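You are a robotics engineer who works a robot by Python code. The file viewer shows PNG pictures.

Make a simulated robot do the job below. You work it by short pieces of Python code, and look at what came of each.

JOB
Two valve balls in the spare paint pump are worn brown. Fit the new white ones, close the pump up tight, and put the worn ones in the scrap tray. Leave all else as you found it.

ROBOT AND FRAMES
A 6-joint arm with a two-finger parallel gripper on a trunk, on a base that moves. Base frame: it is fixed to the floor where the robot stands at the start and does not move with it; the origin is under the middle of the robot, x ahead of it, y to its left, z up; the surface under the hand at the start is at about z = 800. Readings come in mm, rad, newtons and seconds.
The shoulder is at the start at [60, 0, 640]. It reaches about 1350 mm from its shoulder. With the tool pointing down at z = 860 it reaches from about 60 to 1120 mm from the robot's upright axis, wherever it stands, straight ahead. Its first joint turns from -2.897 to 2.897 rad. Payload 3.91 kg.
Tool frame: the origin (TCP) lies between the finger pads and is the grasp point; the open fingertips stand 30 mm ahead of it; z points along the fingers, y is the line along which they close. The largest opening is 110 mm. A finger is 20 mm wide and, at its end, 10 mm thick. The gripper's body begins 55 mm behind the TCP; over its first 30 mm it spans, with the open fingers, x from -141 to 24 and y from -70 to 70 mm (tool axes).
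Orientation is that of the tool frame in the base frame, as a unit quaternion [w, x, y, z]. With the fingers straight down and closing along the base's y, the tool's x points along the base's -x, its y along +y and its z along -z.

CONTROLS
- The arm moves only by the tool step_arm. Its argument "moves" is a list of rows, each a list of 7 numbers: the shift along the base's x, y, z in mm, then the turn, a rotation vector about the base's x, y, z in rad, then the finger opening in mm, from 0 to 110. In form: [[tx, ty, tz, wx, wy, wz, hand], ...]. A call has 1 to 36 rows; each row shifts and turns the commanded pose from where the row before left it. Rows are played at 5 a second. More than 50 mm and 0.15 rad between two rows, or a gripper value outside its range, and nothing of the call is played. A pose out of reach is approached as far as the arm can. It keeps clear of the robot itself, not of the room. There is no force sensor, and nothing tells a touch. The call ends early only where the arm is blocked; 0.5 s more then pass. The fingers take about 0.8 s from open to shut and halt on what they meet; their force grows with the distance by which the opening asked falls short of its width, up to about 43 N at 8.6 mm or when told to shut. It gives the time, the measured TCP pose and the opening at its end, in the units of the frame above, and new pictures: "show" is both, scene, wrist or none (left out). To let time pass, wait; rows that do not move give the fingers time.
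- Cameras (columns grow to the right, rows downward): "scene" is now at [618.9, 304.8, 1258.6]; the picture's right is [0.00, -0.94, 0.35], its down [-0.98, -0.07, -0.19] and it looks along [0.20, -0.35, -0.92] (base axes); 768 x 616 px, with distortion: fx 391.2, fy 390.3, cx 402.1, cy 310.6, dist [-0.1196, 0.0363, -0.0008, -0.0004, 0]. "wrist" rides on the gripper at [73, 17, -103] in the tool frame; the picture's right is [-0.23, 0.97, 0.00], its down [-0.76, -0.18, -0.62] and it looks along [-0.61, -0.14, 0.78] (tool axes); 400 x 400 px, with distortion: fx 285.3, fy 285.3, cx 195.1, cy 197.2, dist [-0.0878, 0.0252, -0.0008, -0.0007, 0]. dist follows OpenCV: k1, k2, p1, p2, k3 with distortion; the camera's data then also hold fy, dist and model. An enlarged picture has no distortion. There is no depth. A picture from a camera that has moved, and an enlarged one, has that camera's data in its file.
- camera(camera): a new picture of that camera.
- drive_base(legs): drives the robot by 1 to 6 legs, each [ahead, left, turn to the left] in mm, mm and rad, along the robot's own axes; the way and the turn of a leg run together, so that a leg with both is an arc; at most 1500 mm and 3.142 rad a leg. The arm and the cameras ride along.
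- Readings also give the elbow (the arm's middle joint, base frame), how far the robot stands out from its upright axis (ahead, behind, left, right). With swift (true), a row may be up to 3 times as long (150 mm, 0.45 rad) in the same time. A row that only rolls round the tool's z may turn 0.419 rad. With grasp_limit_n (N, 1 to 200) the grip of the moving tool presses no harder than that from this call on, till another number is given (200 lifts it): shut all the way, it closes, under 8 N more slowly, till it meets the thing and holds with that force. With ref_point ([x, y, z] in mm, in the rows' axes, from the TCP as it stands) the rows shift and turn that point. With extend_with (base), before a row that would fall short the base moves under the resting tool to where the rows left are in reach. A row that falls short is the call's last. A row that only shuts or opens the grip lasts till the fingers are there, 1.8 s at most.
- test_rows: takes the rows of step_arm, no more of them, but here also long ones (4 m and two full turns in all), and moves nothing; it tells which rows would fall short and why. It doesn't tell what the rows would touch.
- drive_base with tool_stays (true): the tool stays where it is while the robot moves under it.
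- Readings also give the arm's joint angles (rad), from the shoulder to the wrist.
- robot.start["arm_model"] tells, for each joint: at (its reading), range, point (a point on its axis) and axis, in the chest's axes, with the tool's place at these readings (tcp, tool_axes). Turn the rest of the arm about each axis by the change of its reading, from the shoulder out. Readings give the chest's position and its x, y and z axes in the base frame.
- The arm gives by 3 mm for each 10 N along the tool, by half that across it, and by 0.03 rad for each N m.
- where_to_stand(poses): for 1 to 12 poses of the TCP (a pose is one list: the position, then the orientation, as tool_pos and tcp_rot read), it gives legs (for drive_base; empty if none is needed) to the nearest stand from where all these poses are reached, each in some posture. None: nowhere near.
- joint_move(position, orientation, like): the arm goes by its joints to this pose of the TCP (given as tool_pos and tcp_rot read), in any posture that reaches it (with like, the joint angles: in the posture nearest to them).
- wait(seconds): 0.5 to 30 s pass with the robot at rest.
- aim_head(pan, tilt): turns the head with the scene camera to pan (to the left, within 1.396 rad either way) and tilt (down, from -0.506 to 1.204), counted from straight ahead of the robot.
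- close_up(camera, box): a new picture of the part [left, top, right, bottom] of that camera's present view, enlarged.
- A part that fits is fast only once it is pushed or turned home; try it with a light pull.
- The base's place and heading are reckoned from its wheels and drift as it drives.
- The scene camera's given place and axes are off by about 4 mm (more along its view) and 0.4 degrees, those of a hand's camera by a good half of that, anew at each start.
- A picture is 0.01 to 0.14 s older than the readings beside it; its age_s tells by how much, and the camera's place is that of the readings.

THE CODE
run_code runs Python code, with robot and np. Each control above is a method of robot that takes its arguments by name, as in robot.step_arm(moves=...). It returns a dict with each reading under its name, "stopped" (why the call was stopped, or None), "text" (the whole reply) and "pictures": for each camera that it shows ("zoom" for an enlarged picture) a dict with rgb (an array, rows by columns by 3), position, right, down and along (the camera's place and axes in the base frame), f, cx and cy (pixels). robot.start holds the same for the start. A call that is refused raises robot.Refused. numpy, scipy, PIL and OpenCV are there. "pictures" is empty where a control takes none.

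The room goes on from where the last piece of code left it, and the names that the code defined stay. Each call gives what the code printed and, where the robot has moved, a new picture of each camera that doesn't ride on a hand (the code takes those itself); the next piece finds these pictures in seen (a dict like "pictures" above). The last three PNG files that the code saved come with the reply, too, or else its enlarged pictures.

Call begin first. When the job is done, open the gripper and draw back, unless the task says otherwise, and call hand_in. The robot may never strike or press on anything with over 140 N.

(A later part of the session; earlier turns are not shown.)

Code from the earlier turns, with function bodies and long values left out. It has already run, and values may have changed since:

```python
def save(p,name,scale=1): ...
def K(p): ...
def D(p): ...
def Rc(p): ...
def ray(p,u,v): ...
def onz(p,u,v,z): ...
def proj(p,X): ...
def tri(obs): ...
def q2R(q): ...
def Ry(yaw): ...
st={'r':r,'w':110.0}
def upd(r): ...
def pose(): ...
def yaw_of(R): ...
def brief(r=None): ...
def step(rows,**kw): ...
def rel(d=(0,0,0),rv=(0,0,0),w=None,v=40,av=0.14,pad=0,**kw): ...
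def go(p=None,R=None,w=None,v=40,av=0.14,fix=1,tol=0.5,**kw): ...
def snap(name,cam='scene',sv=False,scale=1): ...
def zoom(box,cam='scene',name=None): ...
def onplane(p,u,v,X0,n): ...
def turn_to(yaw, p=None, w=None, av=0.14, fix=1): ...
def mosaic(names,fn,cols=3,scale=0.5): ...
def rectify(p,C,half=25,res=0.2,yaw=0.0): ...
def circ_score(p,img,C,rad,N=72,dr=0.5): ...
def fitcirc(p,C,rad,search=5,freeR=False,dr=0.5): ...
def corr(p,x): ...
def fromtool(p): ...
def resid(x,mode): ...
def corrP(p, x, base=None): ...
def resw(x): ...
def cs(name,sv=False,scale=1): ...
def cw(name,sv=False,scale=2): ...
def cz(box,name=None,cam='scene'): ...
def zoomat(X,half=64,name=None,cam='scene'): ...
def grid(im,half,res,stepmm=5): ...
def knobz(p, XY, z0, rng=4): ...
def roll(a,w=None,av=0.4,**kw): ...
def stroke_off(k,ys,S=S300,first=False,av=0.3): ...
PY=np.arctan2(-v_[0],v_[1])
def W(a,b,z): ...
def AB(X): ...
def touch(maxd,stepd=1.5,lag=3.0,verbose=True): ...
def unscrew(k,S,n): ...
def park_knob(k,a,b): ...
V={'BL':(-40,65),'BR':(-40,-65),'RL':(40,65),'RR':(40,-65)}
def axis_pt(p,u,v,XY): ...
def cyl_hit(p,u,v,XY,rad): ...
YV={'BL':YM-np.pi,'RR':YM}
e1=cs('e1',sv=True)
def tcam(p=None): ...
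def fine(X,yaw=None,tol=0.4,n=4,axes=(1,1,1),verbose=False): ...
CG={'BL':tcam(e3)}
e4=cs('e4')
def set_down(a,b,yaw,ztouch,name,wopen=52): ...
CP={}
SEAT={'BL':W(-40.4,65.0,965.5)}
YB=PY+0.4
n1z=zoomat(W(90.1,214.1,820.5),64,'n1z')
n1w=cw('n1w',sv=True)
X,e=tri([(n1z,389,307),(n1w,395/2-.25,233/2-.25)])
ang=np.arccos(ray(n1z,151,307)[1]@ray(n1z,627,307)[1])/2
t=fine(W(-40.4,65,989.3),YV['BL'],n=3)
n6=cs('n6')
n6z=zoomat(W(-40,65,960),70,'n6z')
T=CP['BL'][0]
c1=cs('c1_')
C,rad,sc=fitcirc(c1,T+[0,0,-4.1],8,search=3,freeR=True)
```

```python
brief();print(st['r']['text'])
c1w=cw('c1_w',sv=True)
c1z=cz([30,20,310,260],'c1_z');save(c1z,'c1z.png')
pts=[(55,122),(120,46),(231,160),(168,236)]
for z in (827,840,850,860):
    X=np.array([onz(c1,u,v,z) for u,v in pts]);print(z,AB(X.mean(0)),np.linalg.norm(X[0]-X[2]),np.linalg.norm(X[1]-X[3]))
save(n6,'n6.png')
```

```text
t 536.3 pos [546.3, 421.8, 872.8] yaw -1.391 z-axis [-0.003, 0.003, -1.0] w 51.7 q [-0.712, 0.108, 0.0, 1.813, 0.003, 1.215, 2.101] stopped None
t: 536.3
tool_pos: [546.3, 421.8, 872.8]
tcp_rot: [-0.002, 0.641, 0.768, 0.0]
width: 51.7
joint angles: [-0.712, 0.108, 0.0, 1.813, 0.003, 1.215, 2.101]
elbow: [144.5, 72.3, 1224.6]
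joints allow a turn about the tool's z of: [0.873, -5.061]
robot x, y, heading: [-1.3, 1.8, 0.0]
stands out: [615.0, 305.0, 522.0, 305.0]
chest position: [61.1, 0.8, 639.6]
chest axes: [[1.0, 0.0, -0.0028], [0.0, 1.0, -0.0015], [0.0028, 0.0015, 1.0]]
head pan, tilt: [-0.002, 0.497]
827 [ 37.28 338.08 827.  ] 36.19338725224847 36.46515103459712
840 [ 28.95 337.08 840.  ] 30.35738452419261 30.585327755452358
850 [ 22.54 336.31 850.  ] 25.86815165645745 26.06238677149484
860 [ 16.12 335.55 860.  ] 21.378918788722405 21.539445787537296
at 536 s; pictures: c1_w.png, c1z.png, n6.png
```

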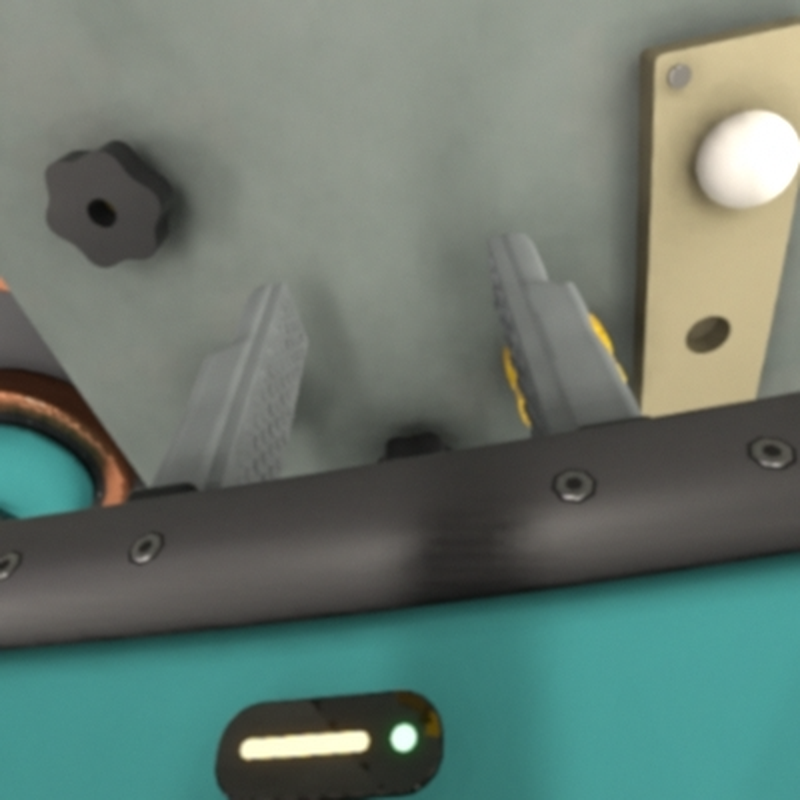

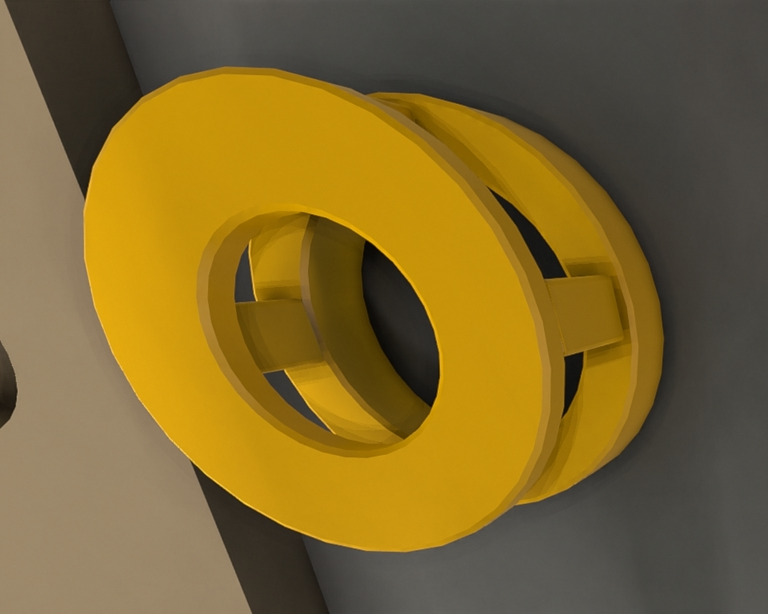

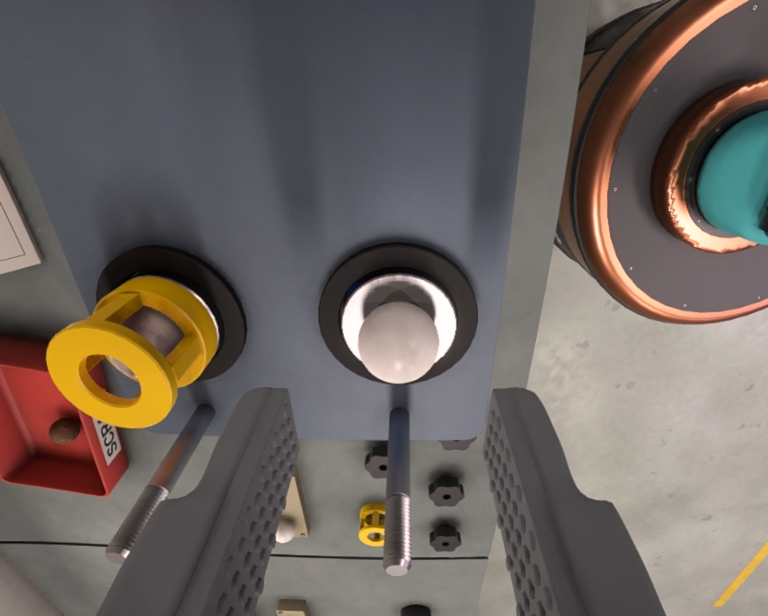

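```python
rel([0,0,70],v=15)
turn_to(PY,W(37,338,945),fix=0)
c2=cs('c2_',sv=True)
C,rad,sc=fitcirc(c2,W(37,338,827.5),8,search=5,freeR=True);print(AB(C),rad,sc)
go([C[0],C[1],880],PY,v=12,fix=1)
c3=cs('c3_');c3w=cw('c3_w',sv=True)
C2,rad,sc=fitcirc(c3,C,8,search=4,freeR=True);print(AB(C2),rad,sc)
X,e=tri([(c2,*proj(c2,C)[0]),(c3,*proj(c3,C2)[0]),(c3w,*proj(c3w,fitcirc(c3w,C2,8,search=3)[0])[0])]);print(AB(X),e)
```

```text
[ 37.26 339.34 827.5 ] 8.948837807487207 10.565357208251953
[ 38.61 338.77 827.5 ] 8.164184423917158 9.166276931762695
[ 37.02 339.45 825.86] [0.42, 0.69, 0.7]
at 543 s; pictures: scene, c2_.png, c3_w.png
```

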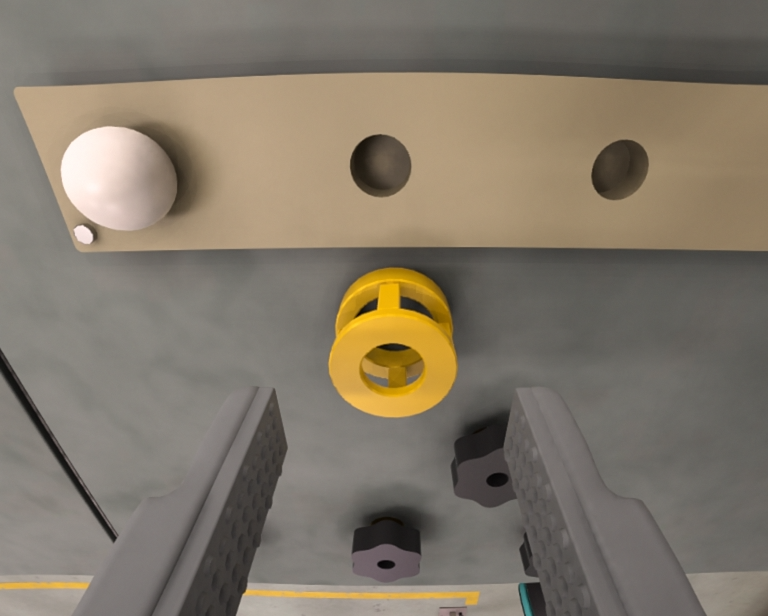

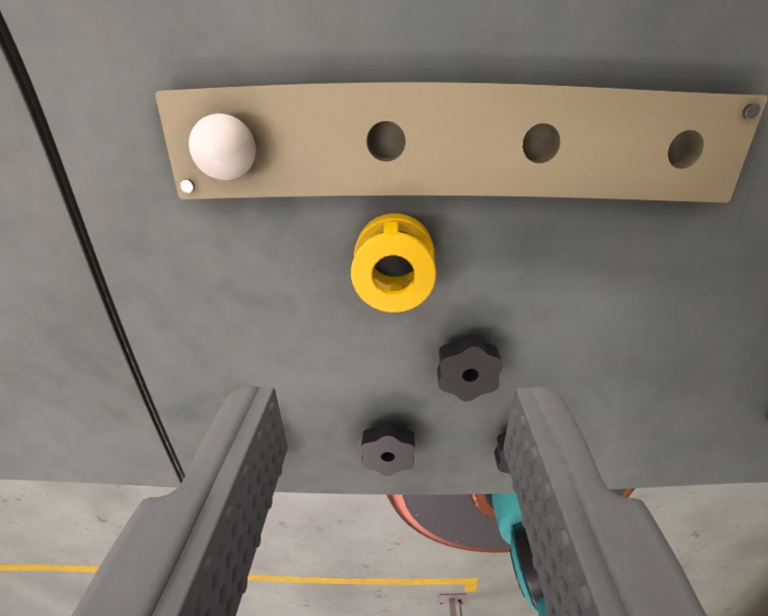

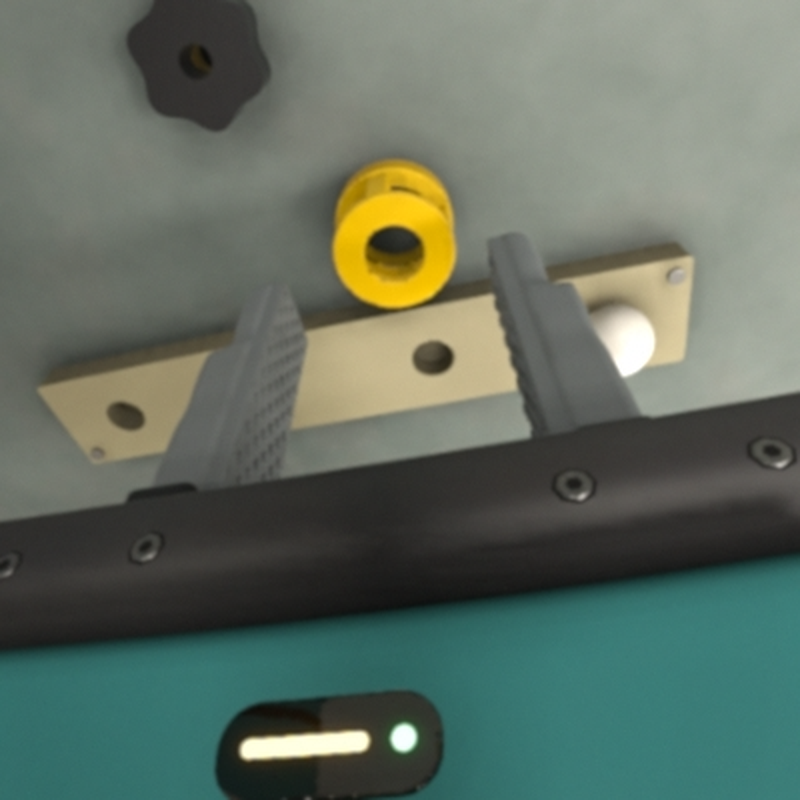

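```python
T=W(37.4,339.2,831.5)
go(T,PY,v=8,fix=0);t=fine(T,PY);print(AB(t))
c4=cs('c4_',sv=True)
C,rad,sc=fitcirc(c4,W(37.4,339.2,827),8,search=4,freeR=True);print(AB(C),rad,sc)
if sc>7 and np.linalg.norm(C[:2]-t[:2])<3:
    rel(w=0,grasp_limit_n=20,pad=3);brief()
    rel([0,0,50],v=10)
    c5=cs('c5_');c5w=cw('c5_w',sv=True)
```

```text
[ 37.66 339.01 831.85]
[ 39.79 338.75 827.  ] 7.96074068041494 5.811532974243164
at 547 s; pictures: scene, c4_.png
```

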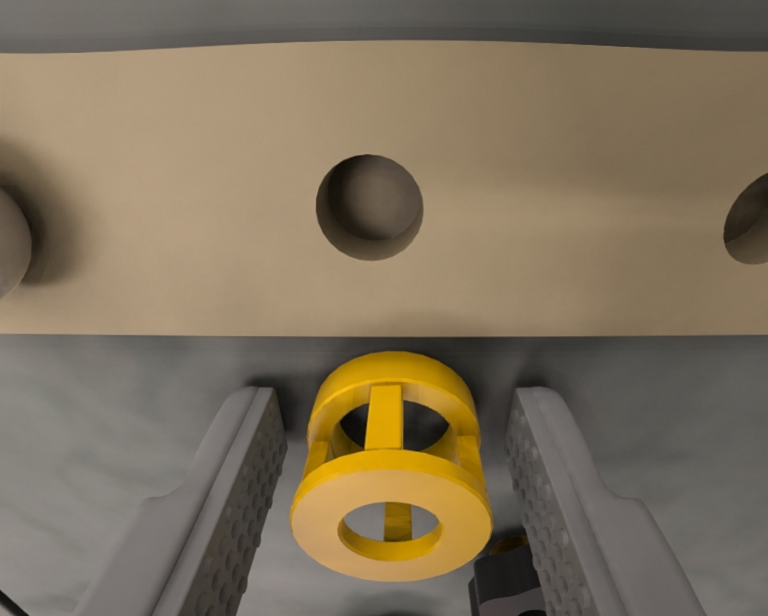

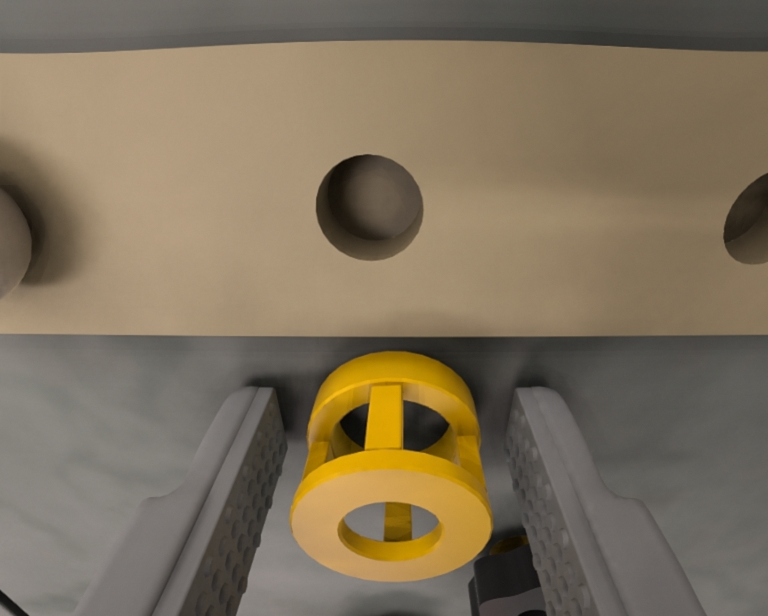

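```python
rel([0,0,-0.6]);rel(w=0,grasp_limit_n=20,pad=3);brief()
rel([0,0,60],v=10)
go(W(37,339,1085),PY,v=30,fix=0)
turn_to(YV['BL'],W(-40.3,65,1085),fix=0)
go(W(-40.3,65,1035),YV['BL'],v=20,fix=0)
t=fine(W(-40.3,64.8,1030),YV['BL']);print(AB(t))
c5=cs('c5_');c5w=cw('c5_w')
def blend(a,b,fn,box,scale=3):
    l,t,r_,bt=box
    A=np.array(a['rgb'])[t:bt,l:r_];B=np.array(b['rgb'])[t:bt,l:r_]
    mosaic([A,B,((A.astype(int)+B)//2).astype(np.uint8)],fn,cols=3,scale=scale)
blend(e4,c5,'m.png',(270,230,510,600),1.8)
cw('w',sv=True)
```

```text
t 548.9 pos [606.1, 371.0, 831.5] yaw 0.182 z-axis [-0.0, 0.002, -1.0] w 37.1 q [-0.599, 0.157, 0.0, 1.831, 0.002, 1.15, 0.415] stopped None
[ -39.98   64.61 1030.54]
at 560 s; pictures: scene, m.png, w.png
```

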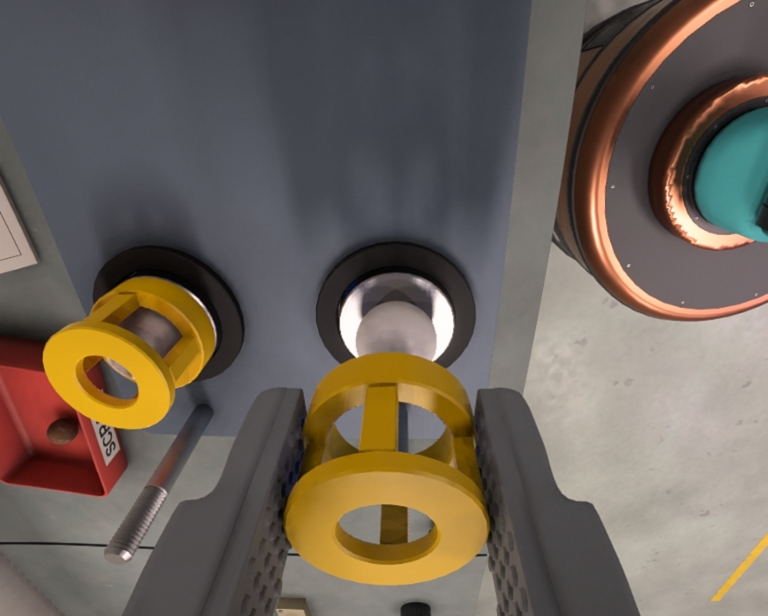

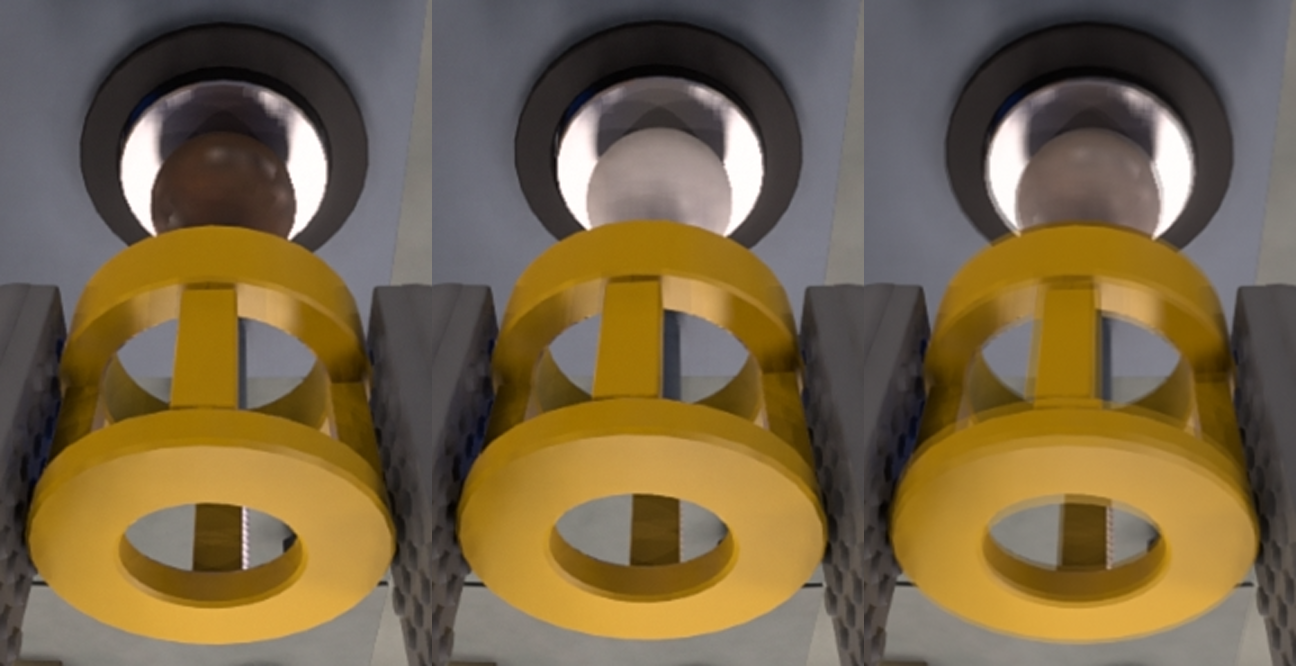

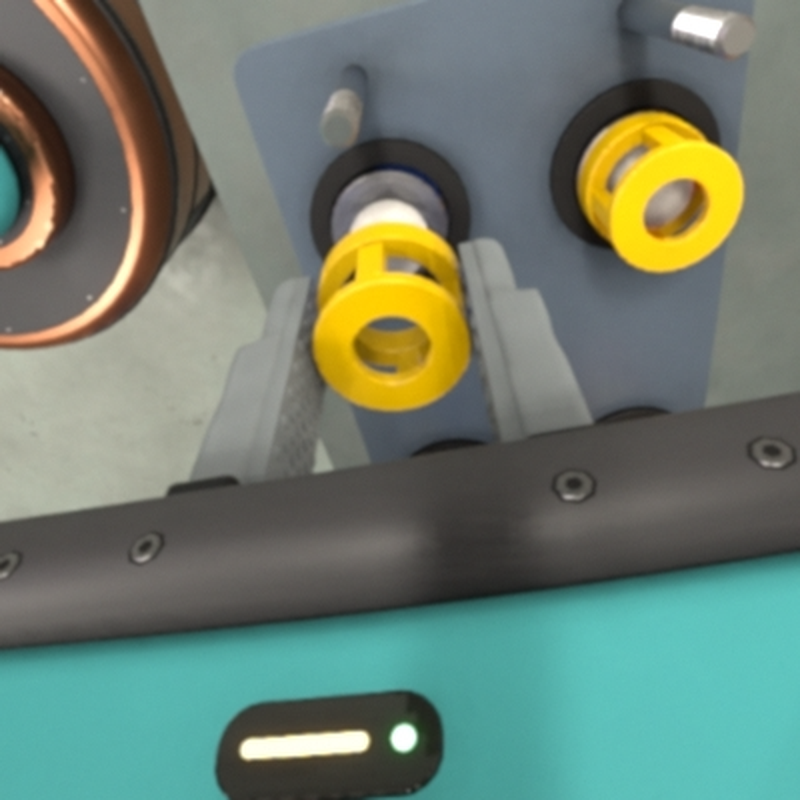

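```python
go(W(-40.8,64.9,1013),YV['BL'],v=8,fix=0)
t=fine(W(-40.8,64.9,1012),YV['BL']);print(AB(t))
for z in (1004,997,992):
    rel([0,0,z-tcam()[0][2]],v=3)
    t=fine(W(-40.8,64.9,z),axes=(1,1,0),n=2);print(AB(t))
c6=cs('c6_',sv=True)
for i in range(4):
    rel([0,0,-1.2]);print(AB(tcam()[0]))
c7=cs('c7_')
```

```text
[ -40.71   64.8  1011.82]
[ -40.45   64.79 1004.36]
[-40.4   65.05 996.62]
[-40.44  65.29 992.04]
[-40.58  65.2  990.53]
[-40.66  65.21 989.43]
[-40.73  65.22 989.42]
[-41.21  65.31 989.36]
at 569 s; pictures: scene, c6_.png
```

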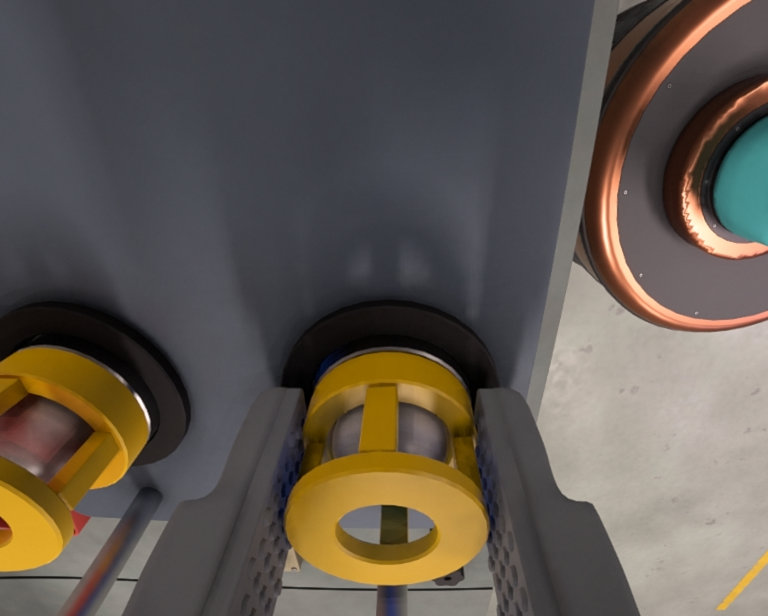

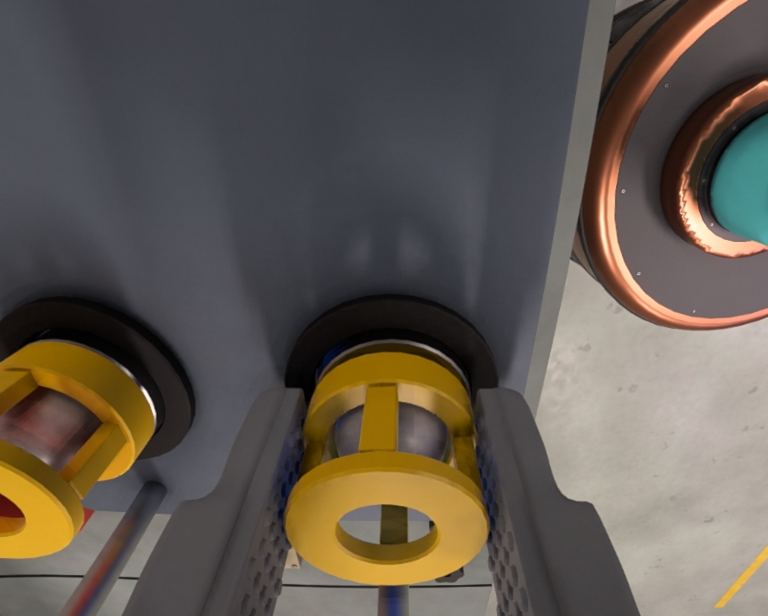

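```python
rel([0,0,1.8]);print(AB(tcam()[0]));rel(w=42);rel(w=50);rel([0,0,31],v=8)
c8=cs('c8_');print(AB(tcam(c8)[0]))
for p in (e1,c8):
    C,rad,sc=fitcirc(p,W(-40,65,985),8,search=3,freeR=True);print(AB(C),rad,sc)
    C,rad,sc=fitcirc(p,W(-40,65,985),16.8,search=3,freeR=True);print(AB(C),rad,sc)
blend(e1,c8,'m.png',(290,230,510,490),1.8)
rel([0,0,45],v=15)
k='RR'
turn_to(YV[k],W(*V[k],1065),w=50);brief()
go(W(*V[k],1020),YV[k],v=15,fix=1);brief()
r1=cs('r1');r1w=cw('r1w',sv=True)
C,rad,sc=fitcirc(r1,W(*V[k],985),8,search=3,freeR=True);print(AB(C),rad,sc,AB(tcam(r1)[0]))
```

```text
[-41.11  65.29 989.41]
[ -41.02   64.76 1020.3 ]
[-40.24  63.78 985.  ] 7.9543638337235505 9.448177337646484
[-40.16  65.64 985.  ] 18.071254050624937 10.422126770019531
[-40.57  65.05 985.  ] 8.000689828196425 7.731465816497803
[-40.43  67.04 985.  ] 18.1823042940564 10.313322067260742
t 578.7 pos [685.0, -25.2, 1065.9] yaw 1.758 z-axis [0.003, 0.0, -1.0] w 50.1 q [0.04, 0.044, 0.0, 1.532, 0.002, 1.559, -1.796] stopped None
t 580.4 pos [681.7, -24.8, 1020.6] yaw 1.755 z-axis [0.0, -0.0, -1.0] w 50.1 q [0.04, 0.038, 0.0, 1.621, 0.002, 1.478, -1.796] stopped None
[ 40.19 -65.03 985.  ] 8.002215224099665 8.810887336730957 [  39.77  -64.98 1019.87]
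at 580 s; pictures: scene, m.png, r1w.png
```

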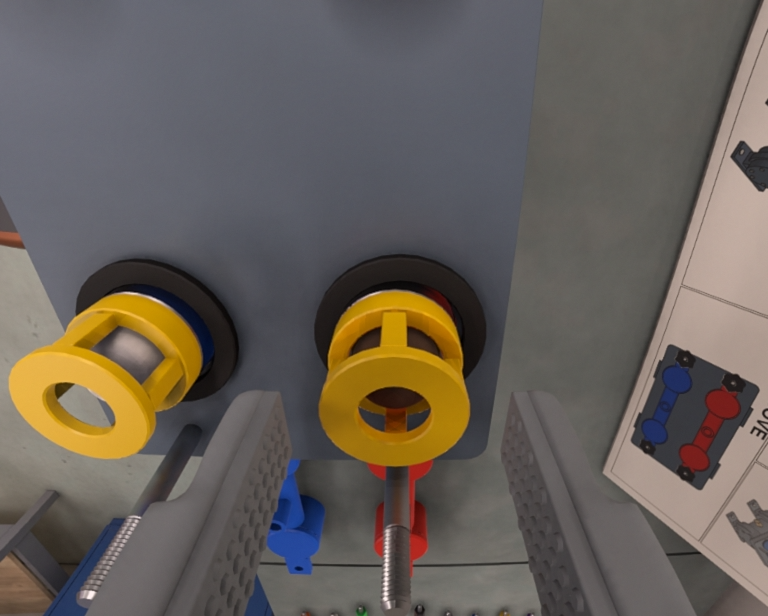

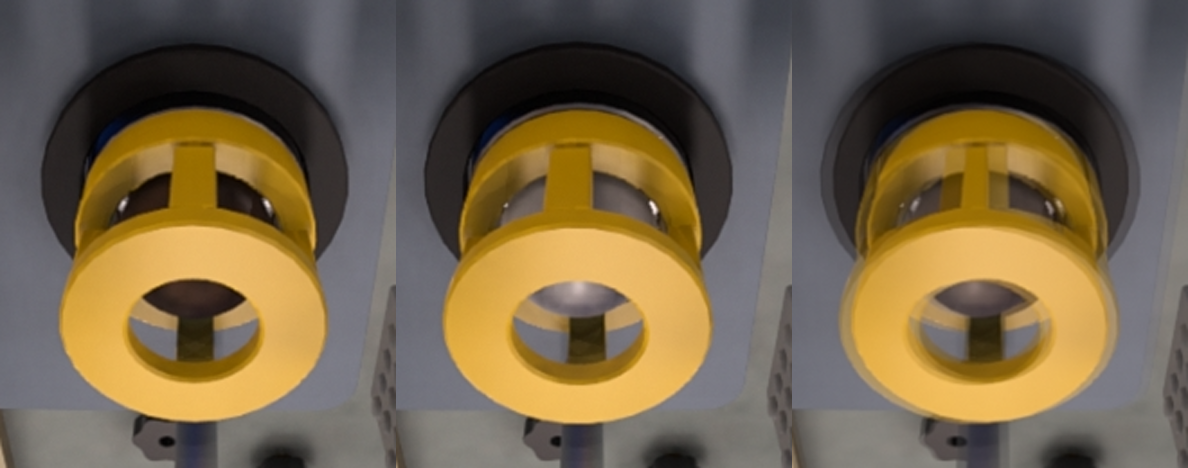

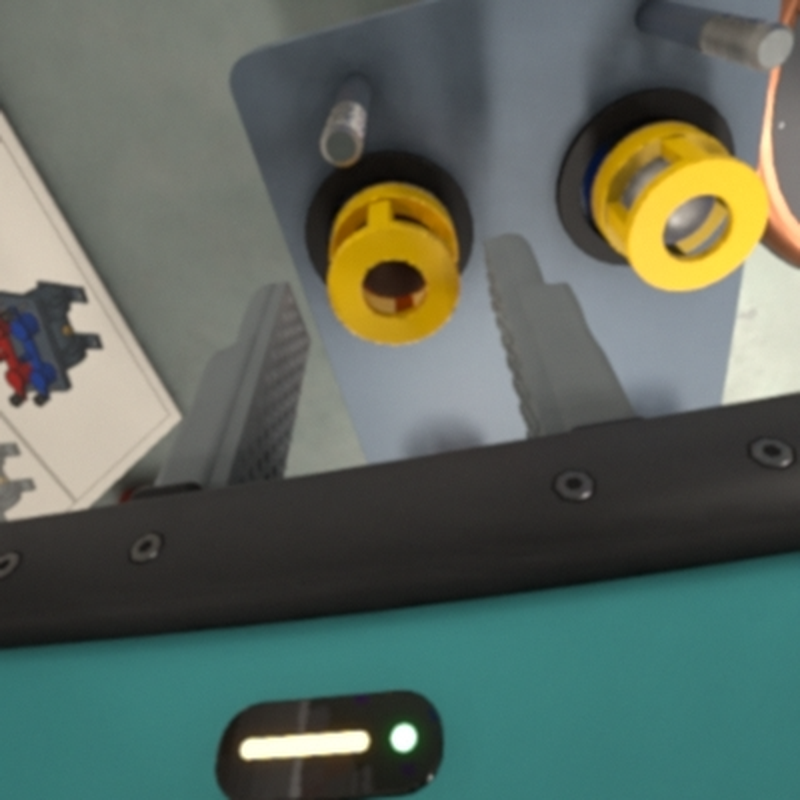

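```python
T=W(40.2,-65.0,989)
go(T,YV[k],v=8,fix=0);t=fine(T,YV[k]);print(AB(t))
r2=cs('r2')
rel(w=0,grasp_limit_n=20,pad=3);brief()
r3=cs('r3',sv=True);CG['RR']=tcam(r3);print(AB(CG['RR'][0]))
rel([0,0,6],v=3);rel([0,0,34],v=6);brief()
r4=cs('r4',sv=True);r4w=cw('r4w')
```

```text
[ 40.62 -64.71 988.68]
t 585.0 pos [682.8, -25.9, 988.8] yaw 1.756 z-axis [-0.004, 0.001, -1.0] w 36.8 q [0.04, 0.044, 0.0, 1.672, 0.002, 1.426, -1.796] stopped None
[ 40.95 -65.06 988.61]
t 587.3 pos [682.0, -24.8, 1028.6] yaw 1.756 z-axis [-0.002, 0.001, -1.0] w 36.8 q [0.04, 0.04, 0.0, 1.604, 0.002, 1.497, -1.796] stopped None
at 587 s; pictures: scene, r3.png, r4.png
```

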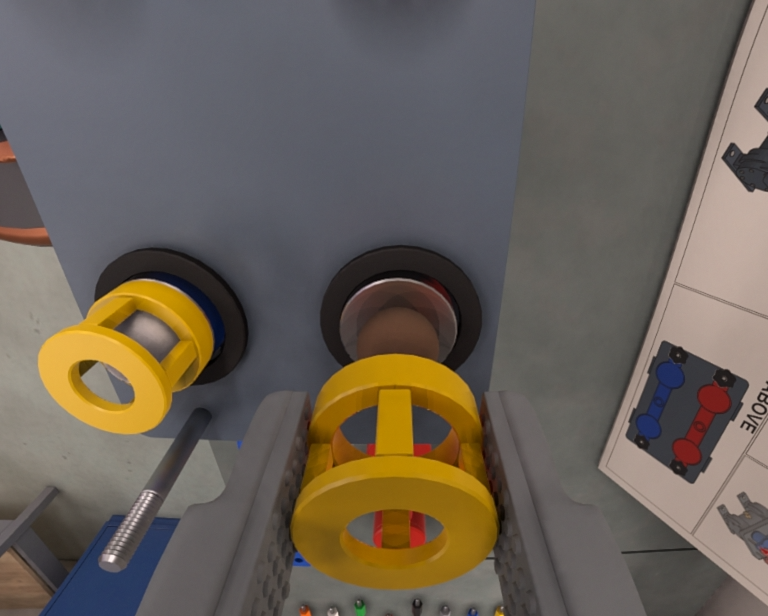

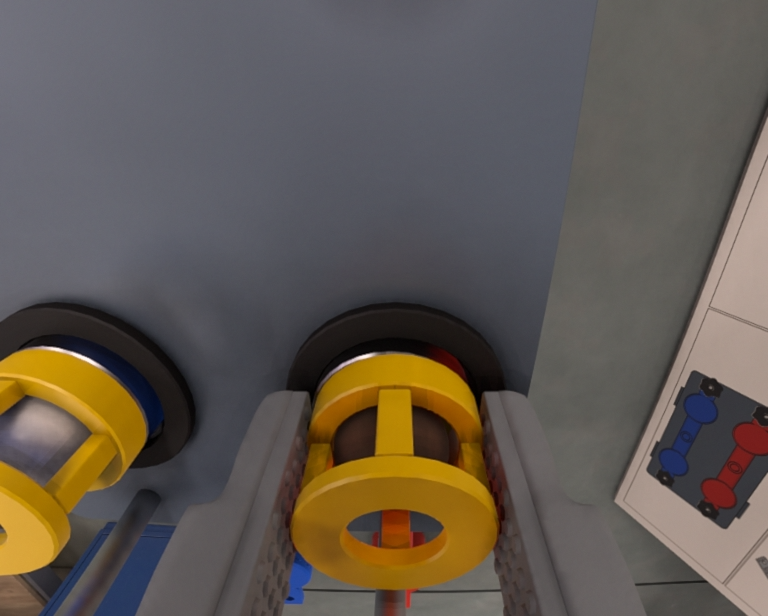

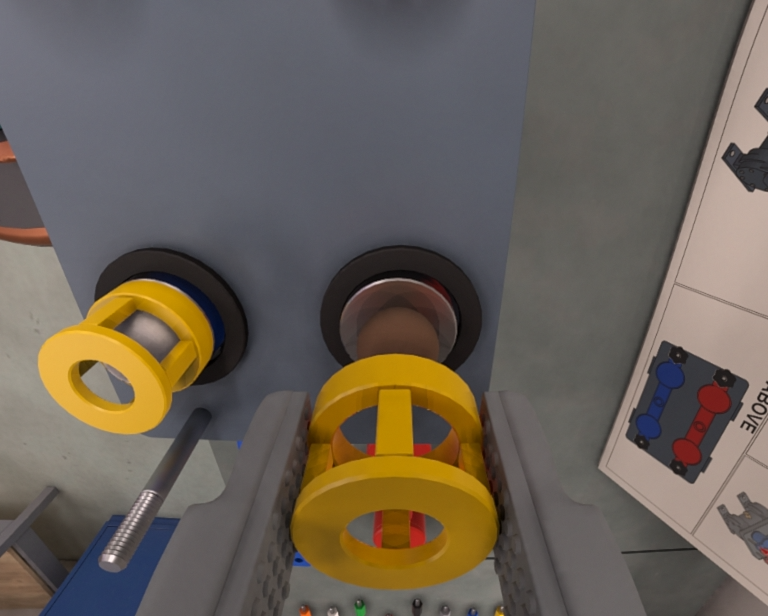

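```python
CP['RR']=set_down(-15,390,YV['RR'],831.5,'pkc2');print(AB(CP['RR'][0]))
go(W(-15,390,1085),YV['RR'],fix=0)
go(W(40,-65,1085),YV['RR'],fix=0)
go(W(40.5,-65,1030),YV['RR'],w=44,v=20,fix=1)
r5=cs('r5');r5z=zoomat(W(40,-65,962),70,'r5z');save(r5z,'r5z.png');r5w=cw('r5w',sv=True)
```

```text
touch True 831.3 2.7999999999999545
[-15.84 391.19 830.73]
at 609 s; pictures: scene, pkc2.png, r5z.png, r5w.png
```

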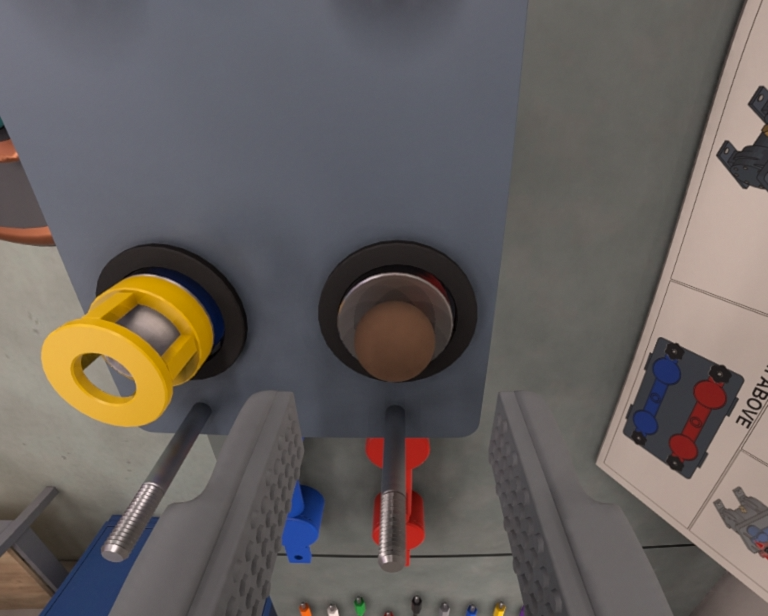

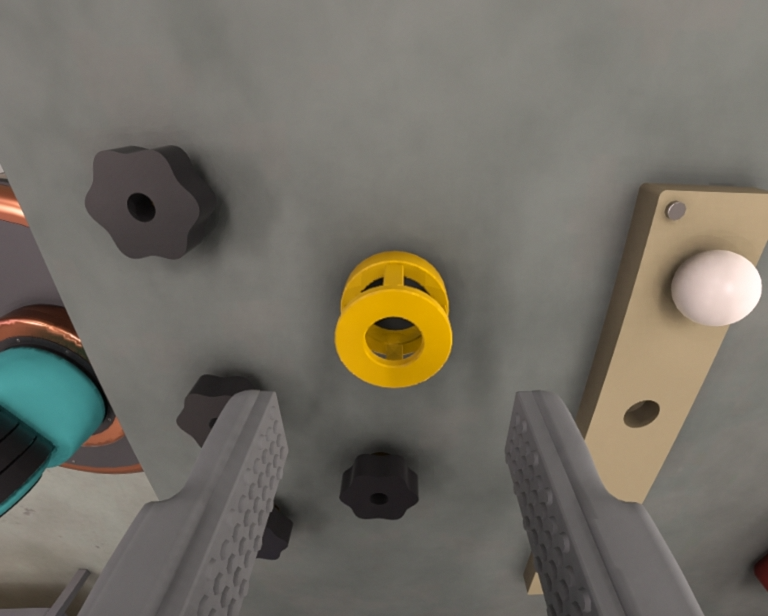

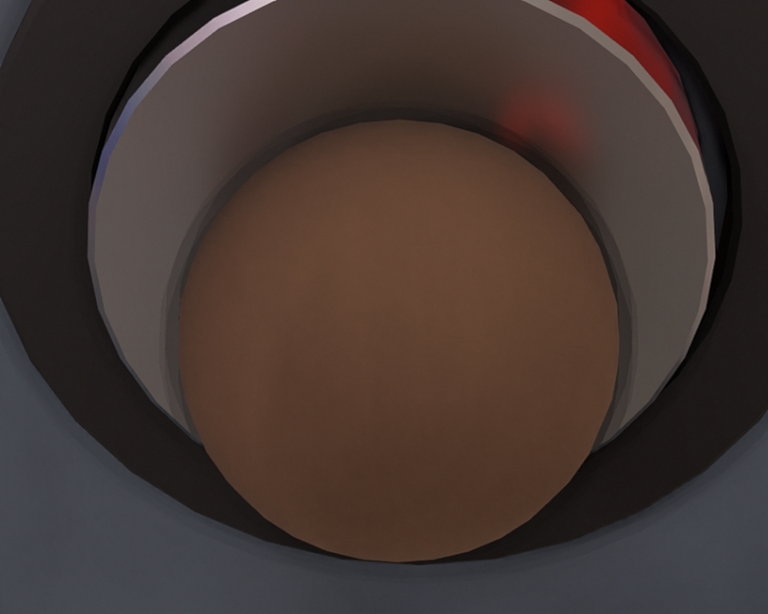

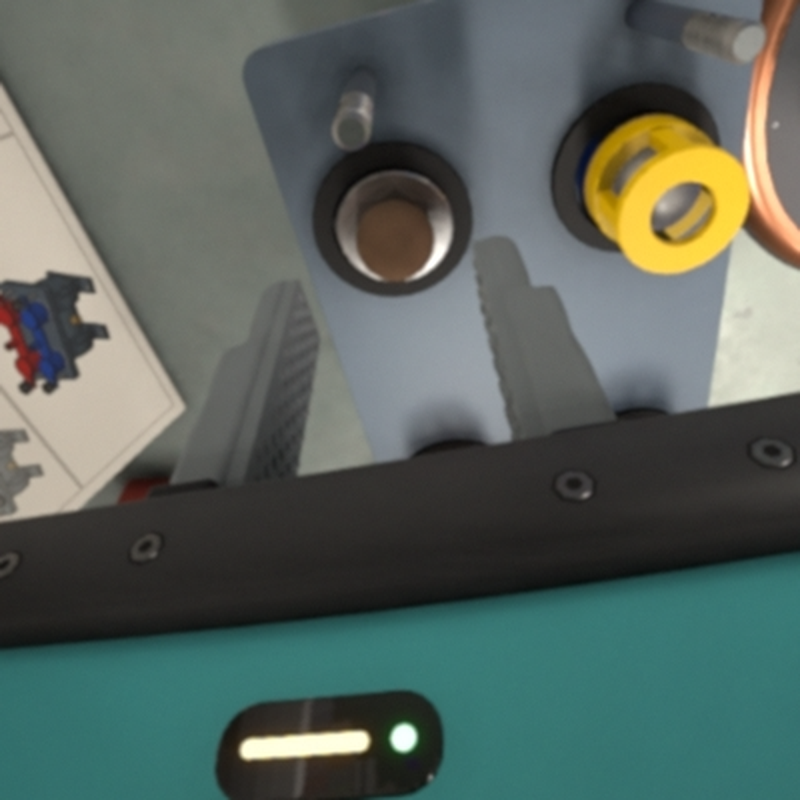

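```python
X,e=tri([(r5z,399,341),(r5w,394/2-.25,239/2-.25)]);print(AB(X),e, AB(onz(r5z,399,341,965.5)))
SEAT['RR']=onz(r5z,399,341,965.5)
T=SEAT['RR']+[0,0,23.5]
go(T,YV[k],v=10,fix=0);t=fine(T,YV[k]);print(AB(t))
rel(w=0,grasp_limit_n=15,pad=3);brief()
r6=cs('r6',sv=True);print(AB(tcam(r6)[0]))
rel([0,0,40],v=8);brief()
r7=cs('r7');r7w=cw('r7w')
```

```text
[ 40.25 -65.28 965.24] [0.32, 0.32] [ 40.57 -65.16 965.5 ]
[ 39.95 -65.84 988.3 ]
t 614.1 pos [681.7, -25.3, 989.2] yaw 1.753 z-axis [-0.002, 0.001, -1.0] w 23.4 q [0.042, 0.042, 0.0, 1.674, 0.002, 1.424, -1.796] stopped None
[ 40.17 -65.67 988.52]
t 615.5 pos [682.5, -25.2, 1028.5] yaw 1.753 z-axis [-0.002, 0.001, -1.0] w 23.4 q [0.042, 0.042, 0.0, 1.602, 0.002, 1.496, -1.796] stopped None
at 615 s; pictures: scene, r6.png
```

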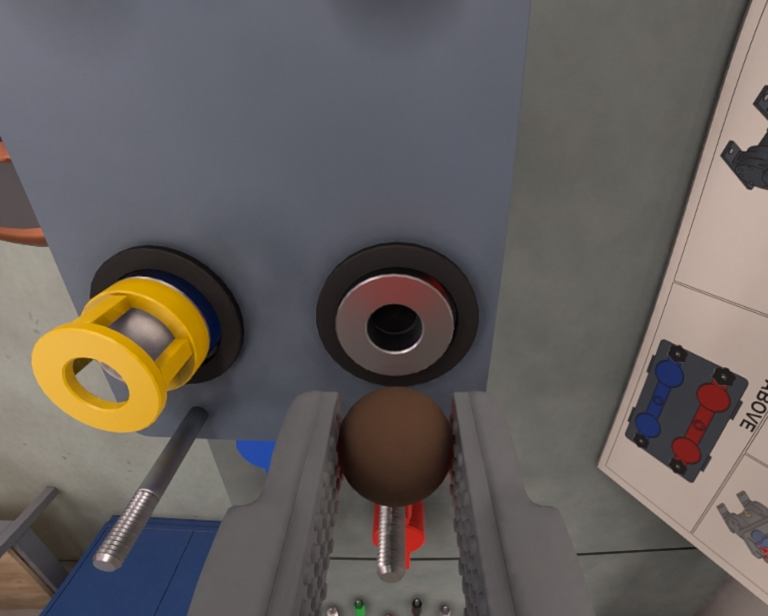

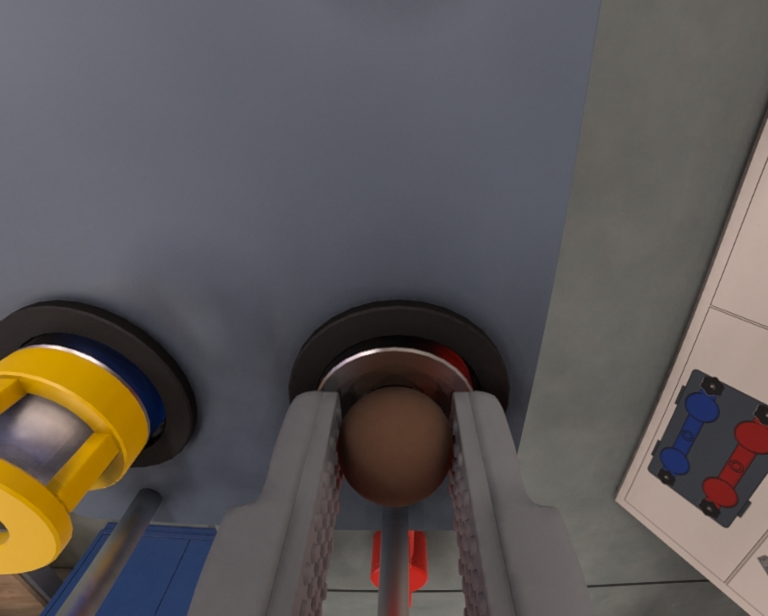

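```python
go(W(40,-65,1085),YV[k],v=20,fix=0)
turn_to(PY,W(100,245,1085),fix=0)
go(W(290,245,1085),PY,v=30,fix=0)
go(W(290,245,930),PY,v=25,fix=0);brief()
t3=cs('t3')
```

```text
t 624.7 pos [870.8, 324.9, 928.5] yaw 0.176 z-axis [0.002, -0.004, -1.0] w 23.4 q [-0.384, 0.49, 0.0, 1.169, -0.005, 1.477, 0.208] stopped None
at 625 s; pictures: scene
```

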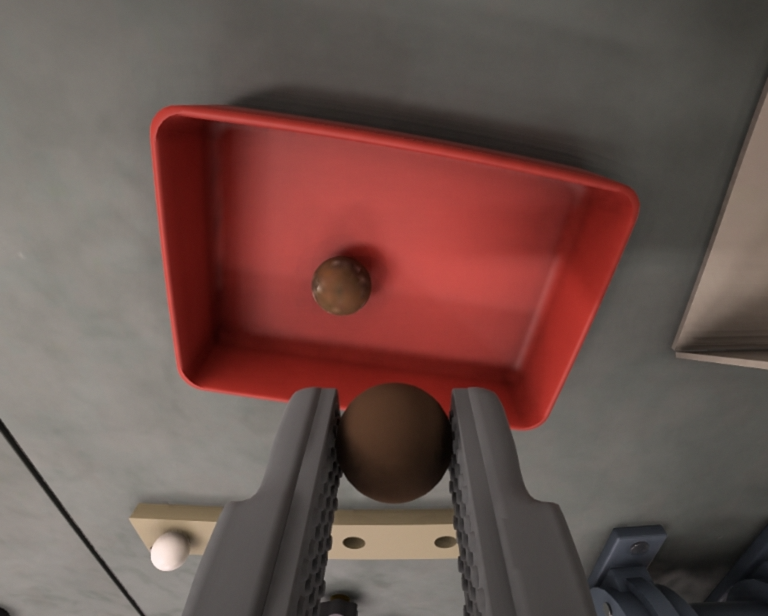

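```python
print(AB(onz(t3,341,286,812)))
go(W(314,236,880),PY,v=20,fix=0)
go(W(314,236,843),PY,v=10,fix=0);t=fine(W(314,236,840),n=2);print(AB(t))
rel(w=34);rel([0,0,90],v=15)
t4=cs('t4',sv=True)
go(W(200,330,960),PY,fix=0)
go(W(89.5,406.8,960),PY,fix=0)
go(W(89.5,406.8,885),PY,w=44,v=15,fix=1);brief()
n1=cs('n1b');n1z=zoomat(W(89.5,406.8,819.5),64,'n1bz');save(n1z,'n1z.png');n1w=cw('n1bw',sv=True)
```

```text
[286.4  269.28 812.  ]
[313.56 236.49 839.98]
t 636.0 pos [646.0, 446.5, 884.9] yaw 0.176 z-axis [0.006, 0.001, -1.0] w 43.8 q [-0.653, 0.255, 0.0, 1.599, -0.003, 1.279, 0.48] stopped None
at 636 s; pictures: scene, t4.png, n1z.png, n1bw.png
```

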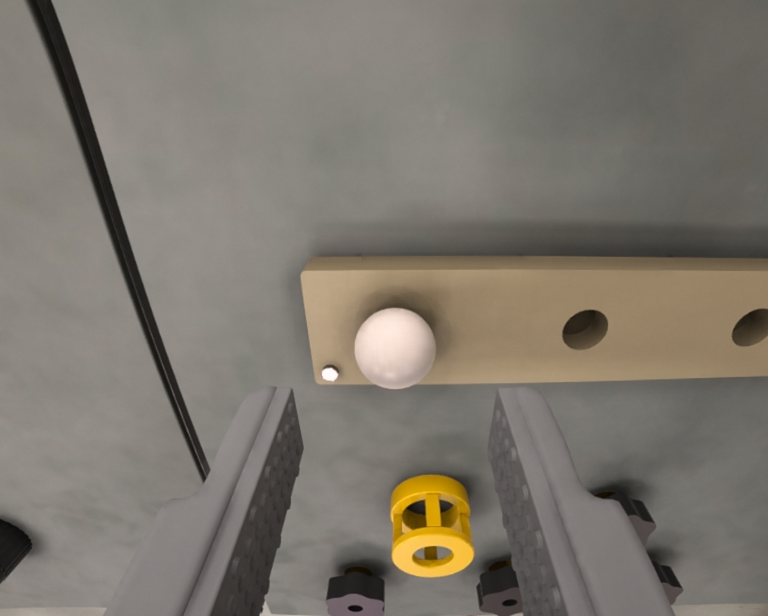

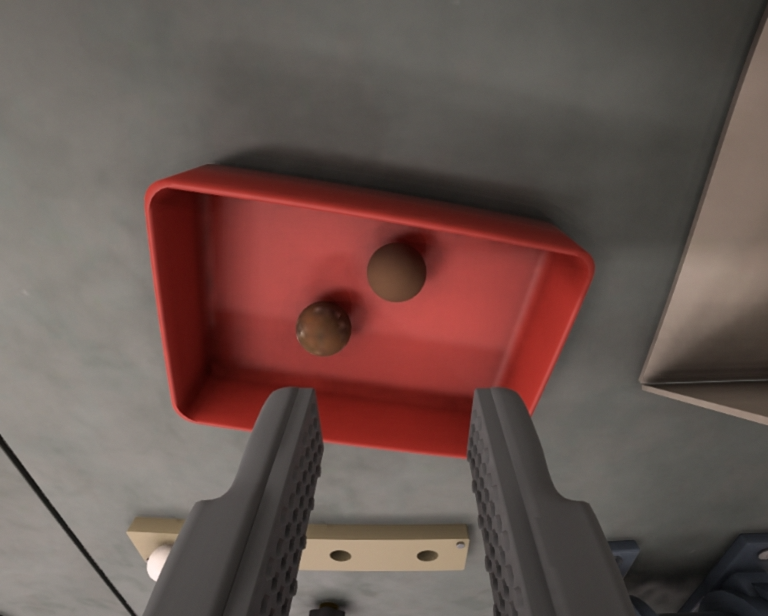

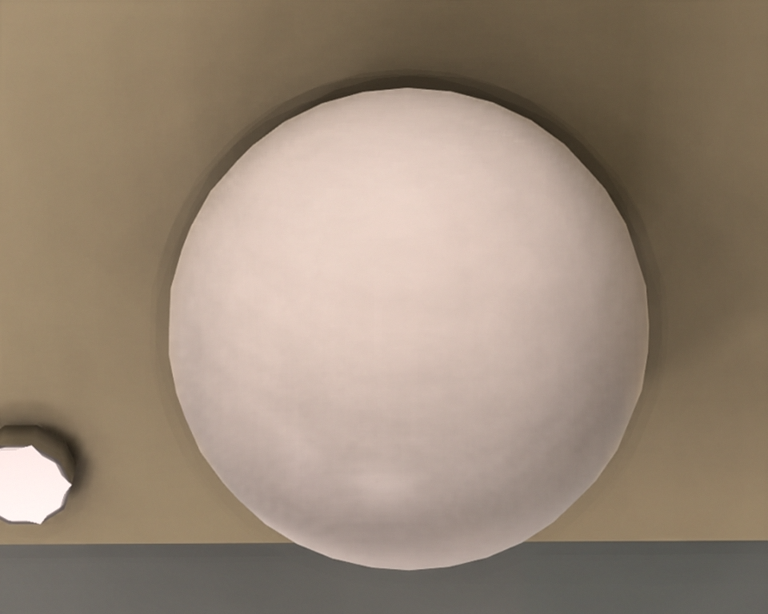

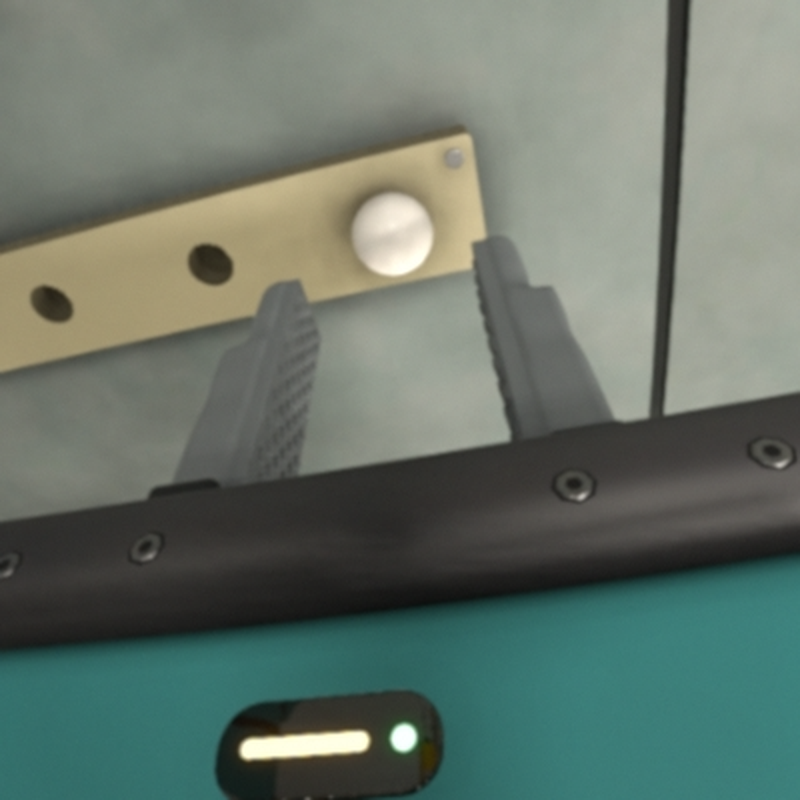

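```python
X,e=tri([(n1z,409,329),(n1w,393/2-.25,233/2-.25)]);print(AB(X),e,AB(onz(n1z,409,329,819.5)))
T=onz(n1z,409,329,819.5)+[0,0,23.5]
go(T,PY,v=10,fix=0);t=fine(T,PY);print(AB(t))
rel(w=0,grasp_limit_n=15,pad=3);brief()
rel([0,0,40],v=10)
n3=cs('n3b',sv=True)
if 22<st['r']['width']<26:
    go(W(90,407,1085),PY,v=30,fix=0)
    turn_to(YV[k],W(40.4,-65.2,1085),fix=0)
    go(W(40.4,-65.2,1010),YV[k],v=20,fix=0)
    t=fine(W(40.4,-65.2,1000),YV[k]);print(AB(t))
    n4=cs('n4b');cw('w',sv=True)
```

```text
[ 88.72 406.27 820.14] [0.74, 0.74] [ 88.18 405.55 819.5 ]
[ 88.51 405.32 843.62]
t 641.8 pos [643.8, 446.3, 845.5] yaw 0.184 z-axis [-0.0, 0.004, -1.0] w 23.5 q [-0.653, 0.269, 0.0, 1.655, 0.002, 1.215, 0.468] stopped None
[ 40.   -65.51 999.76]
at 652 s; pictures: scene, n3b.png, w.png
```

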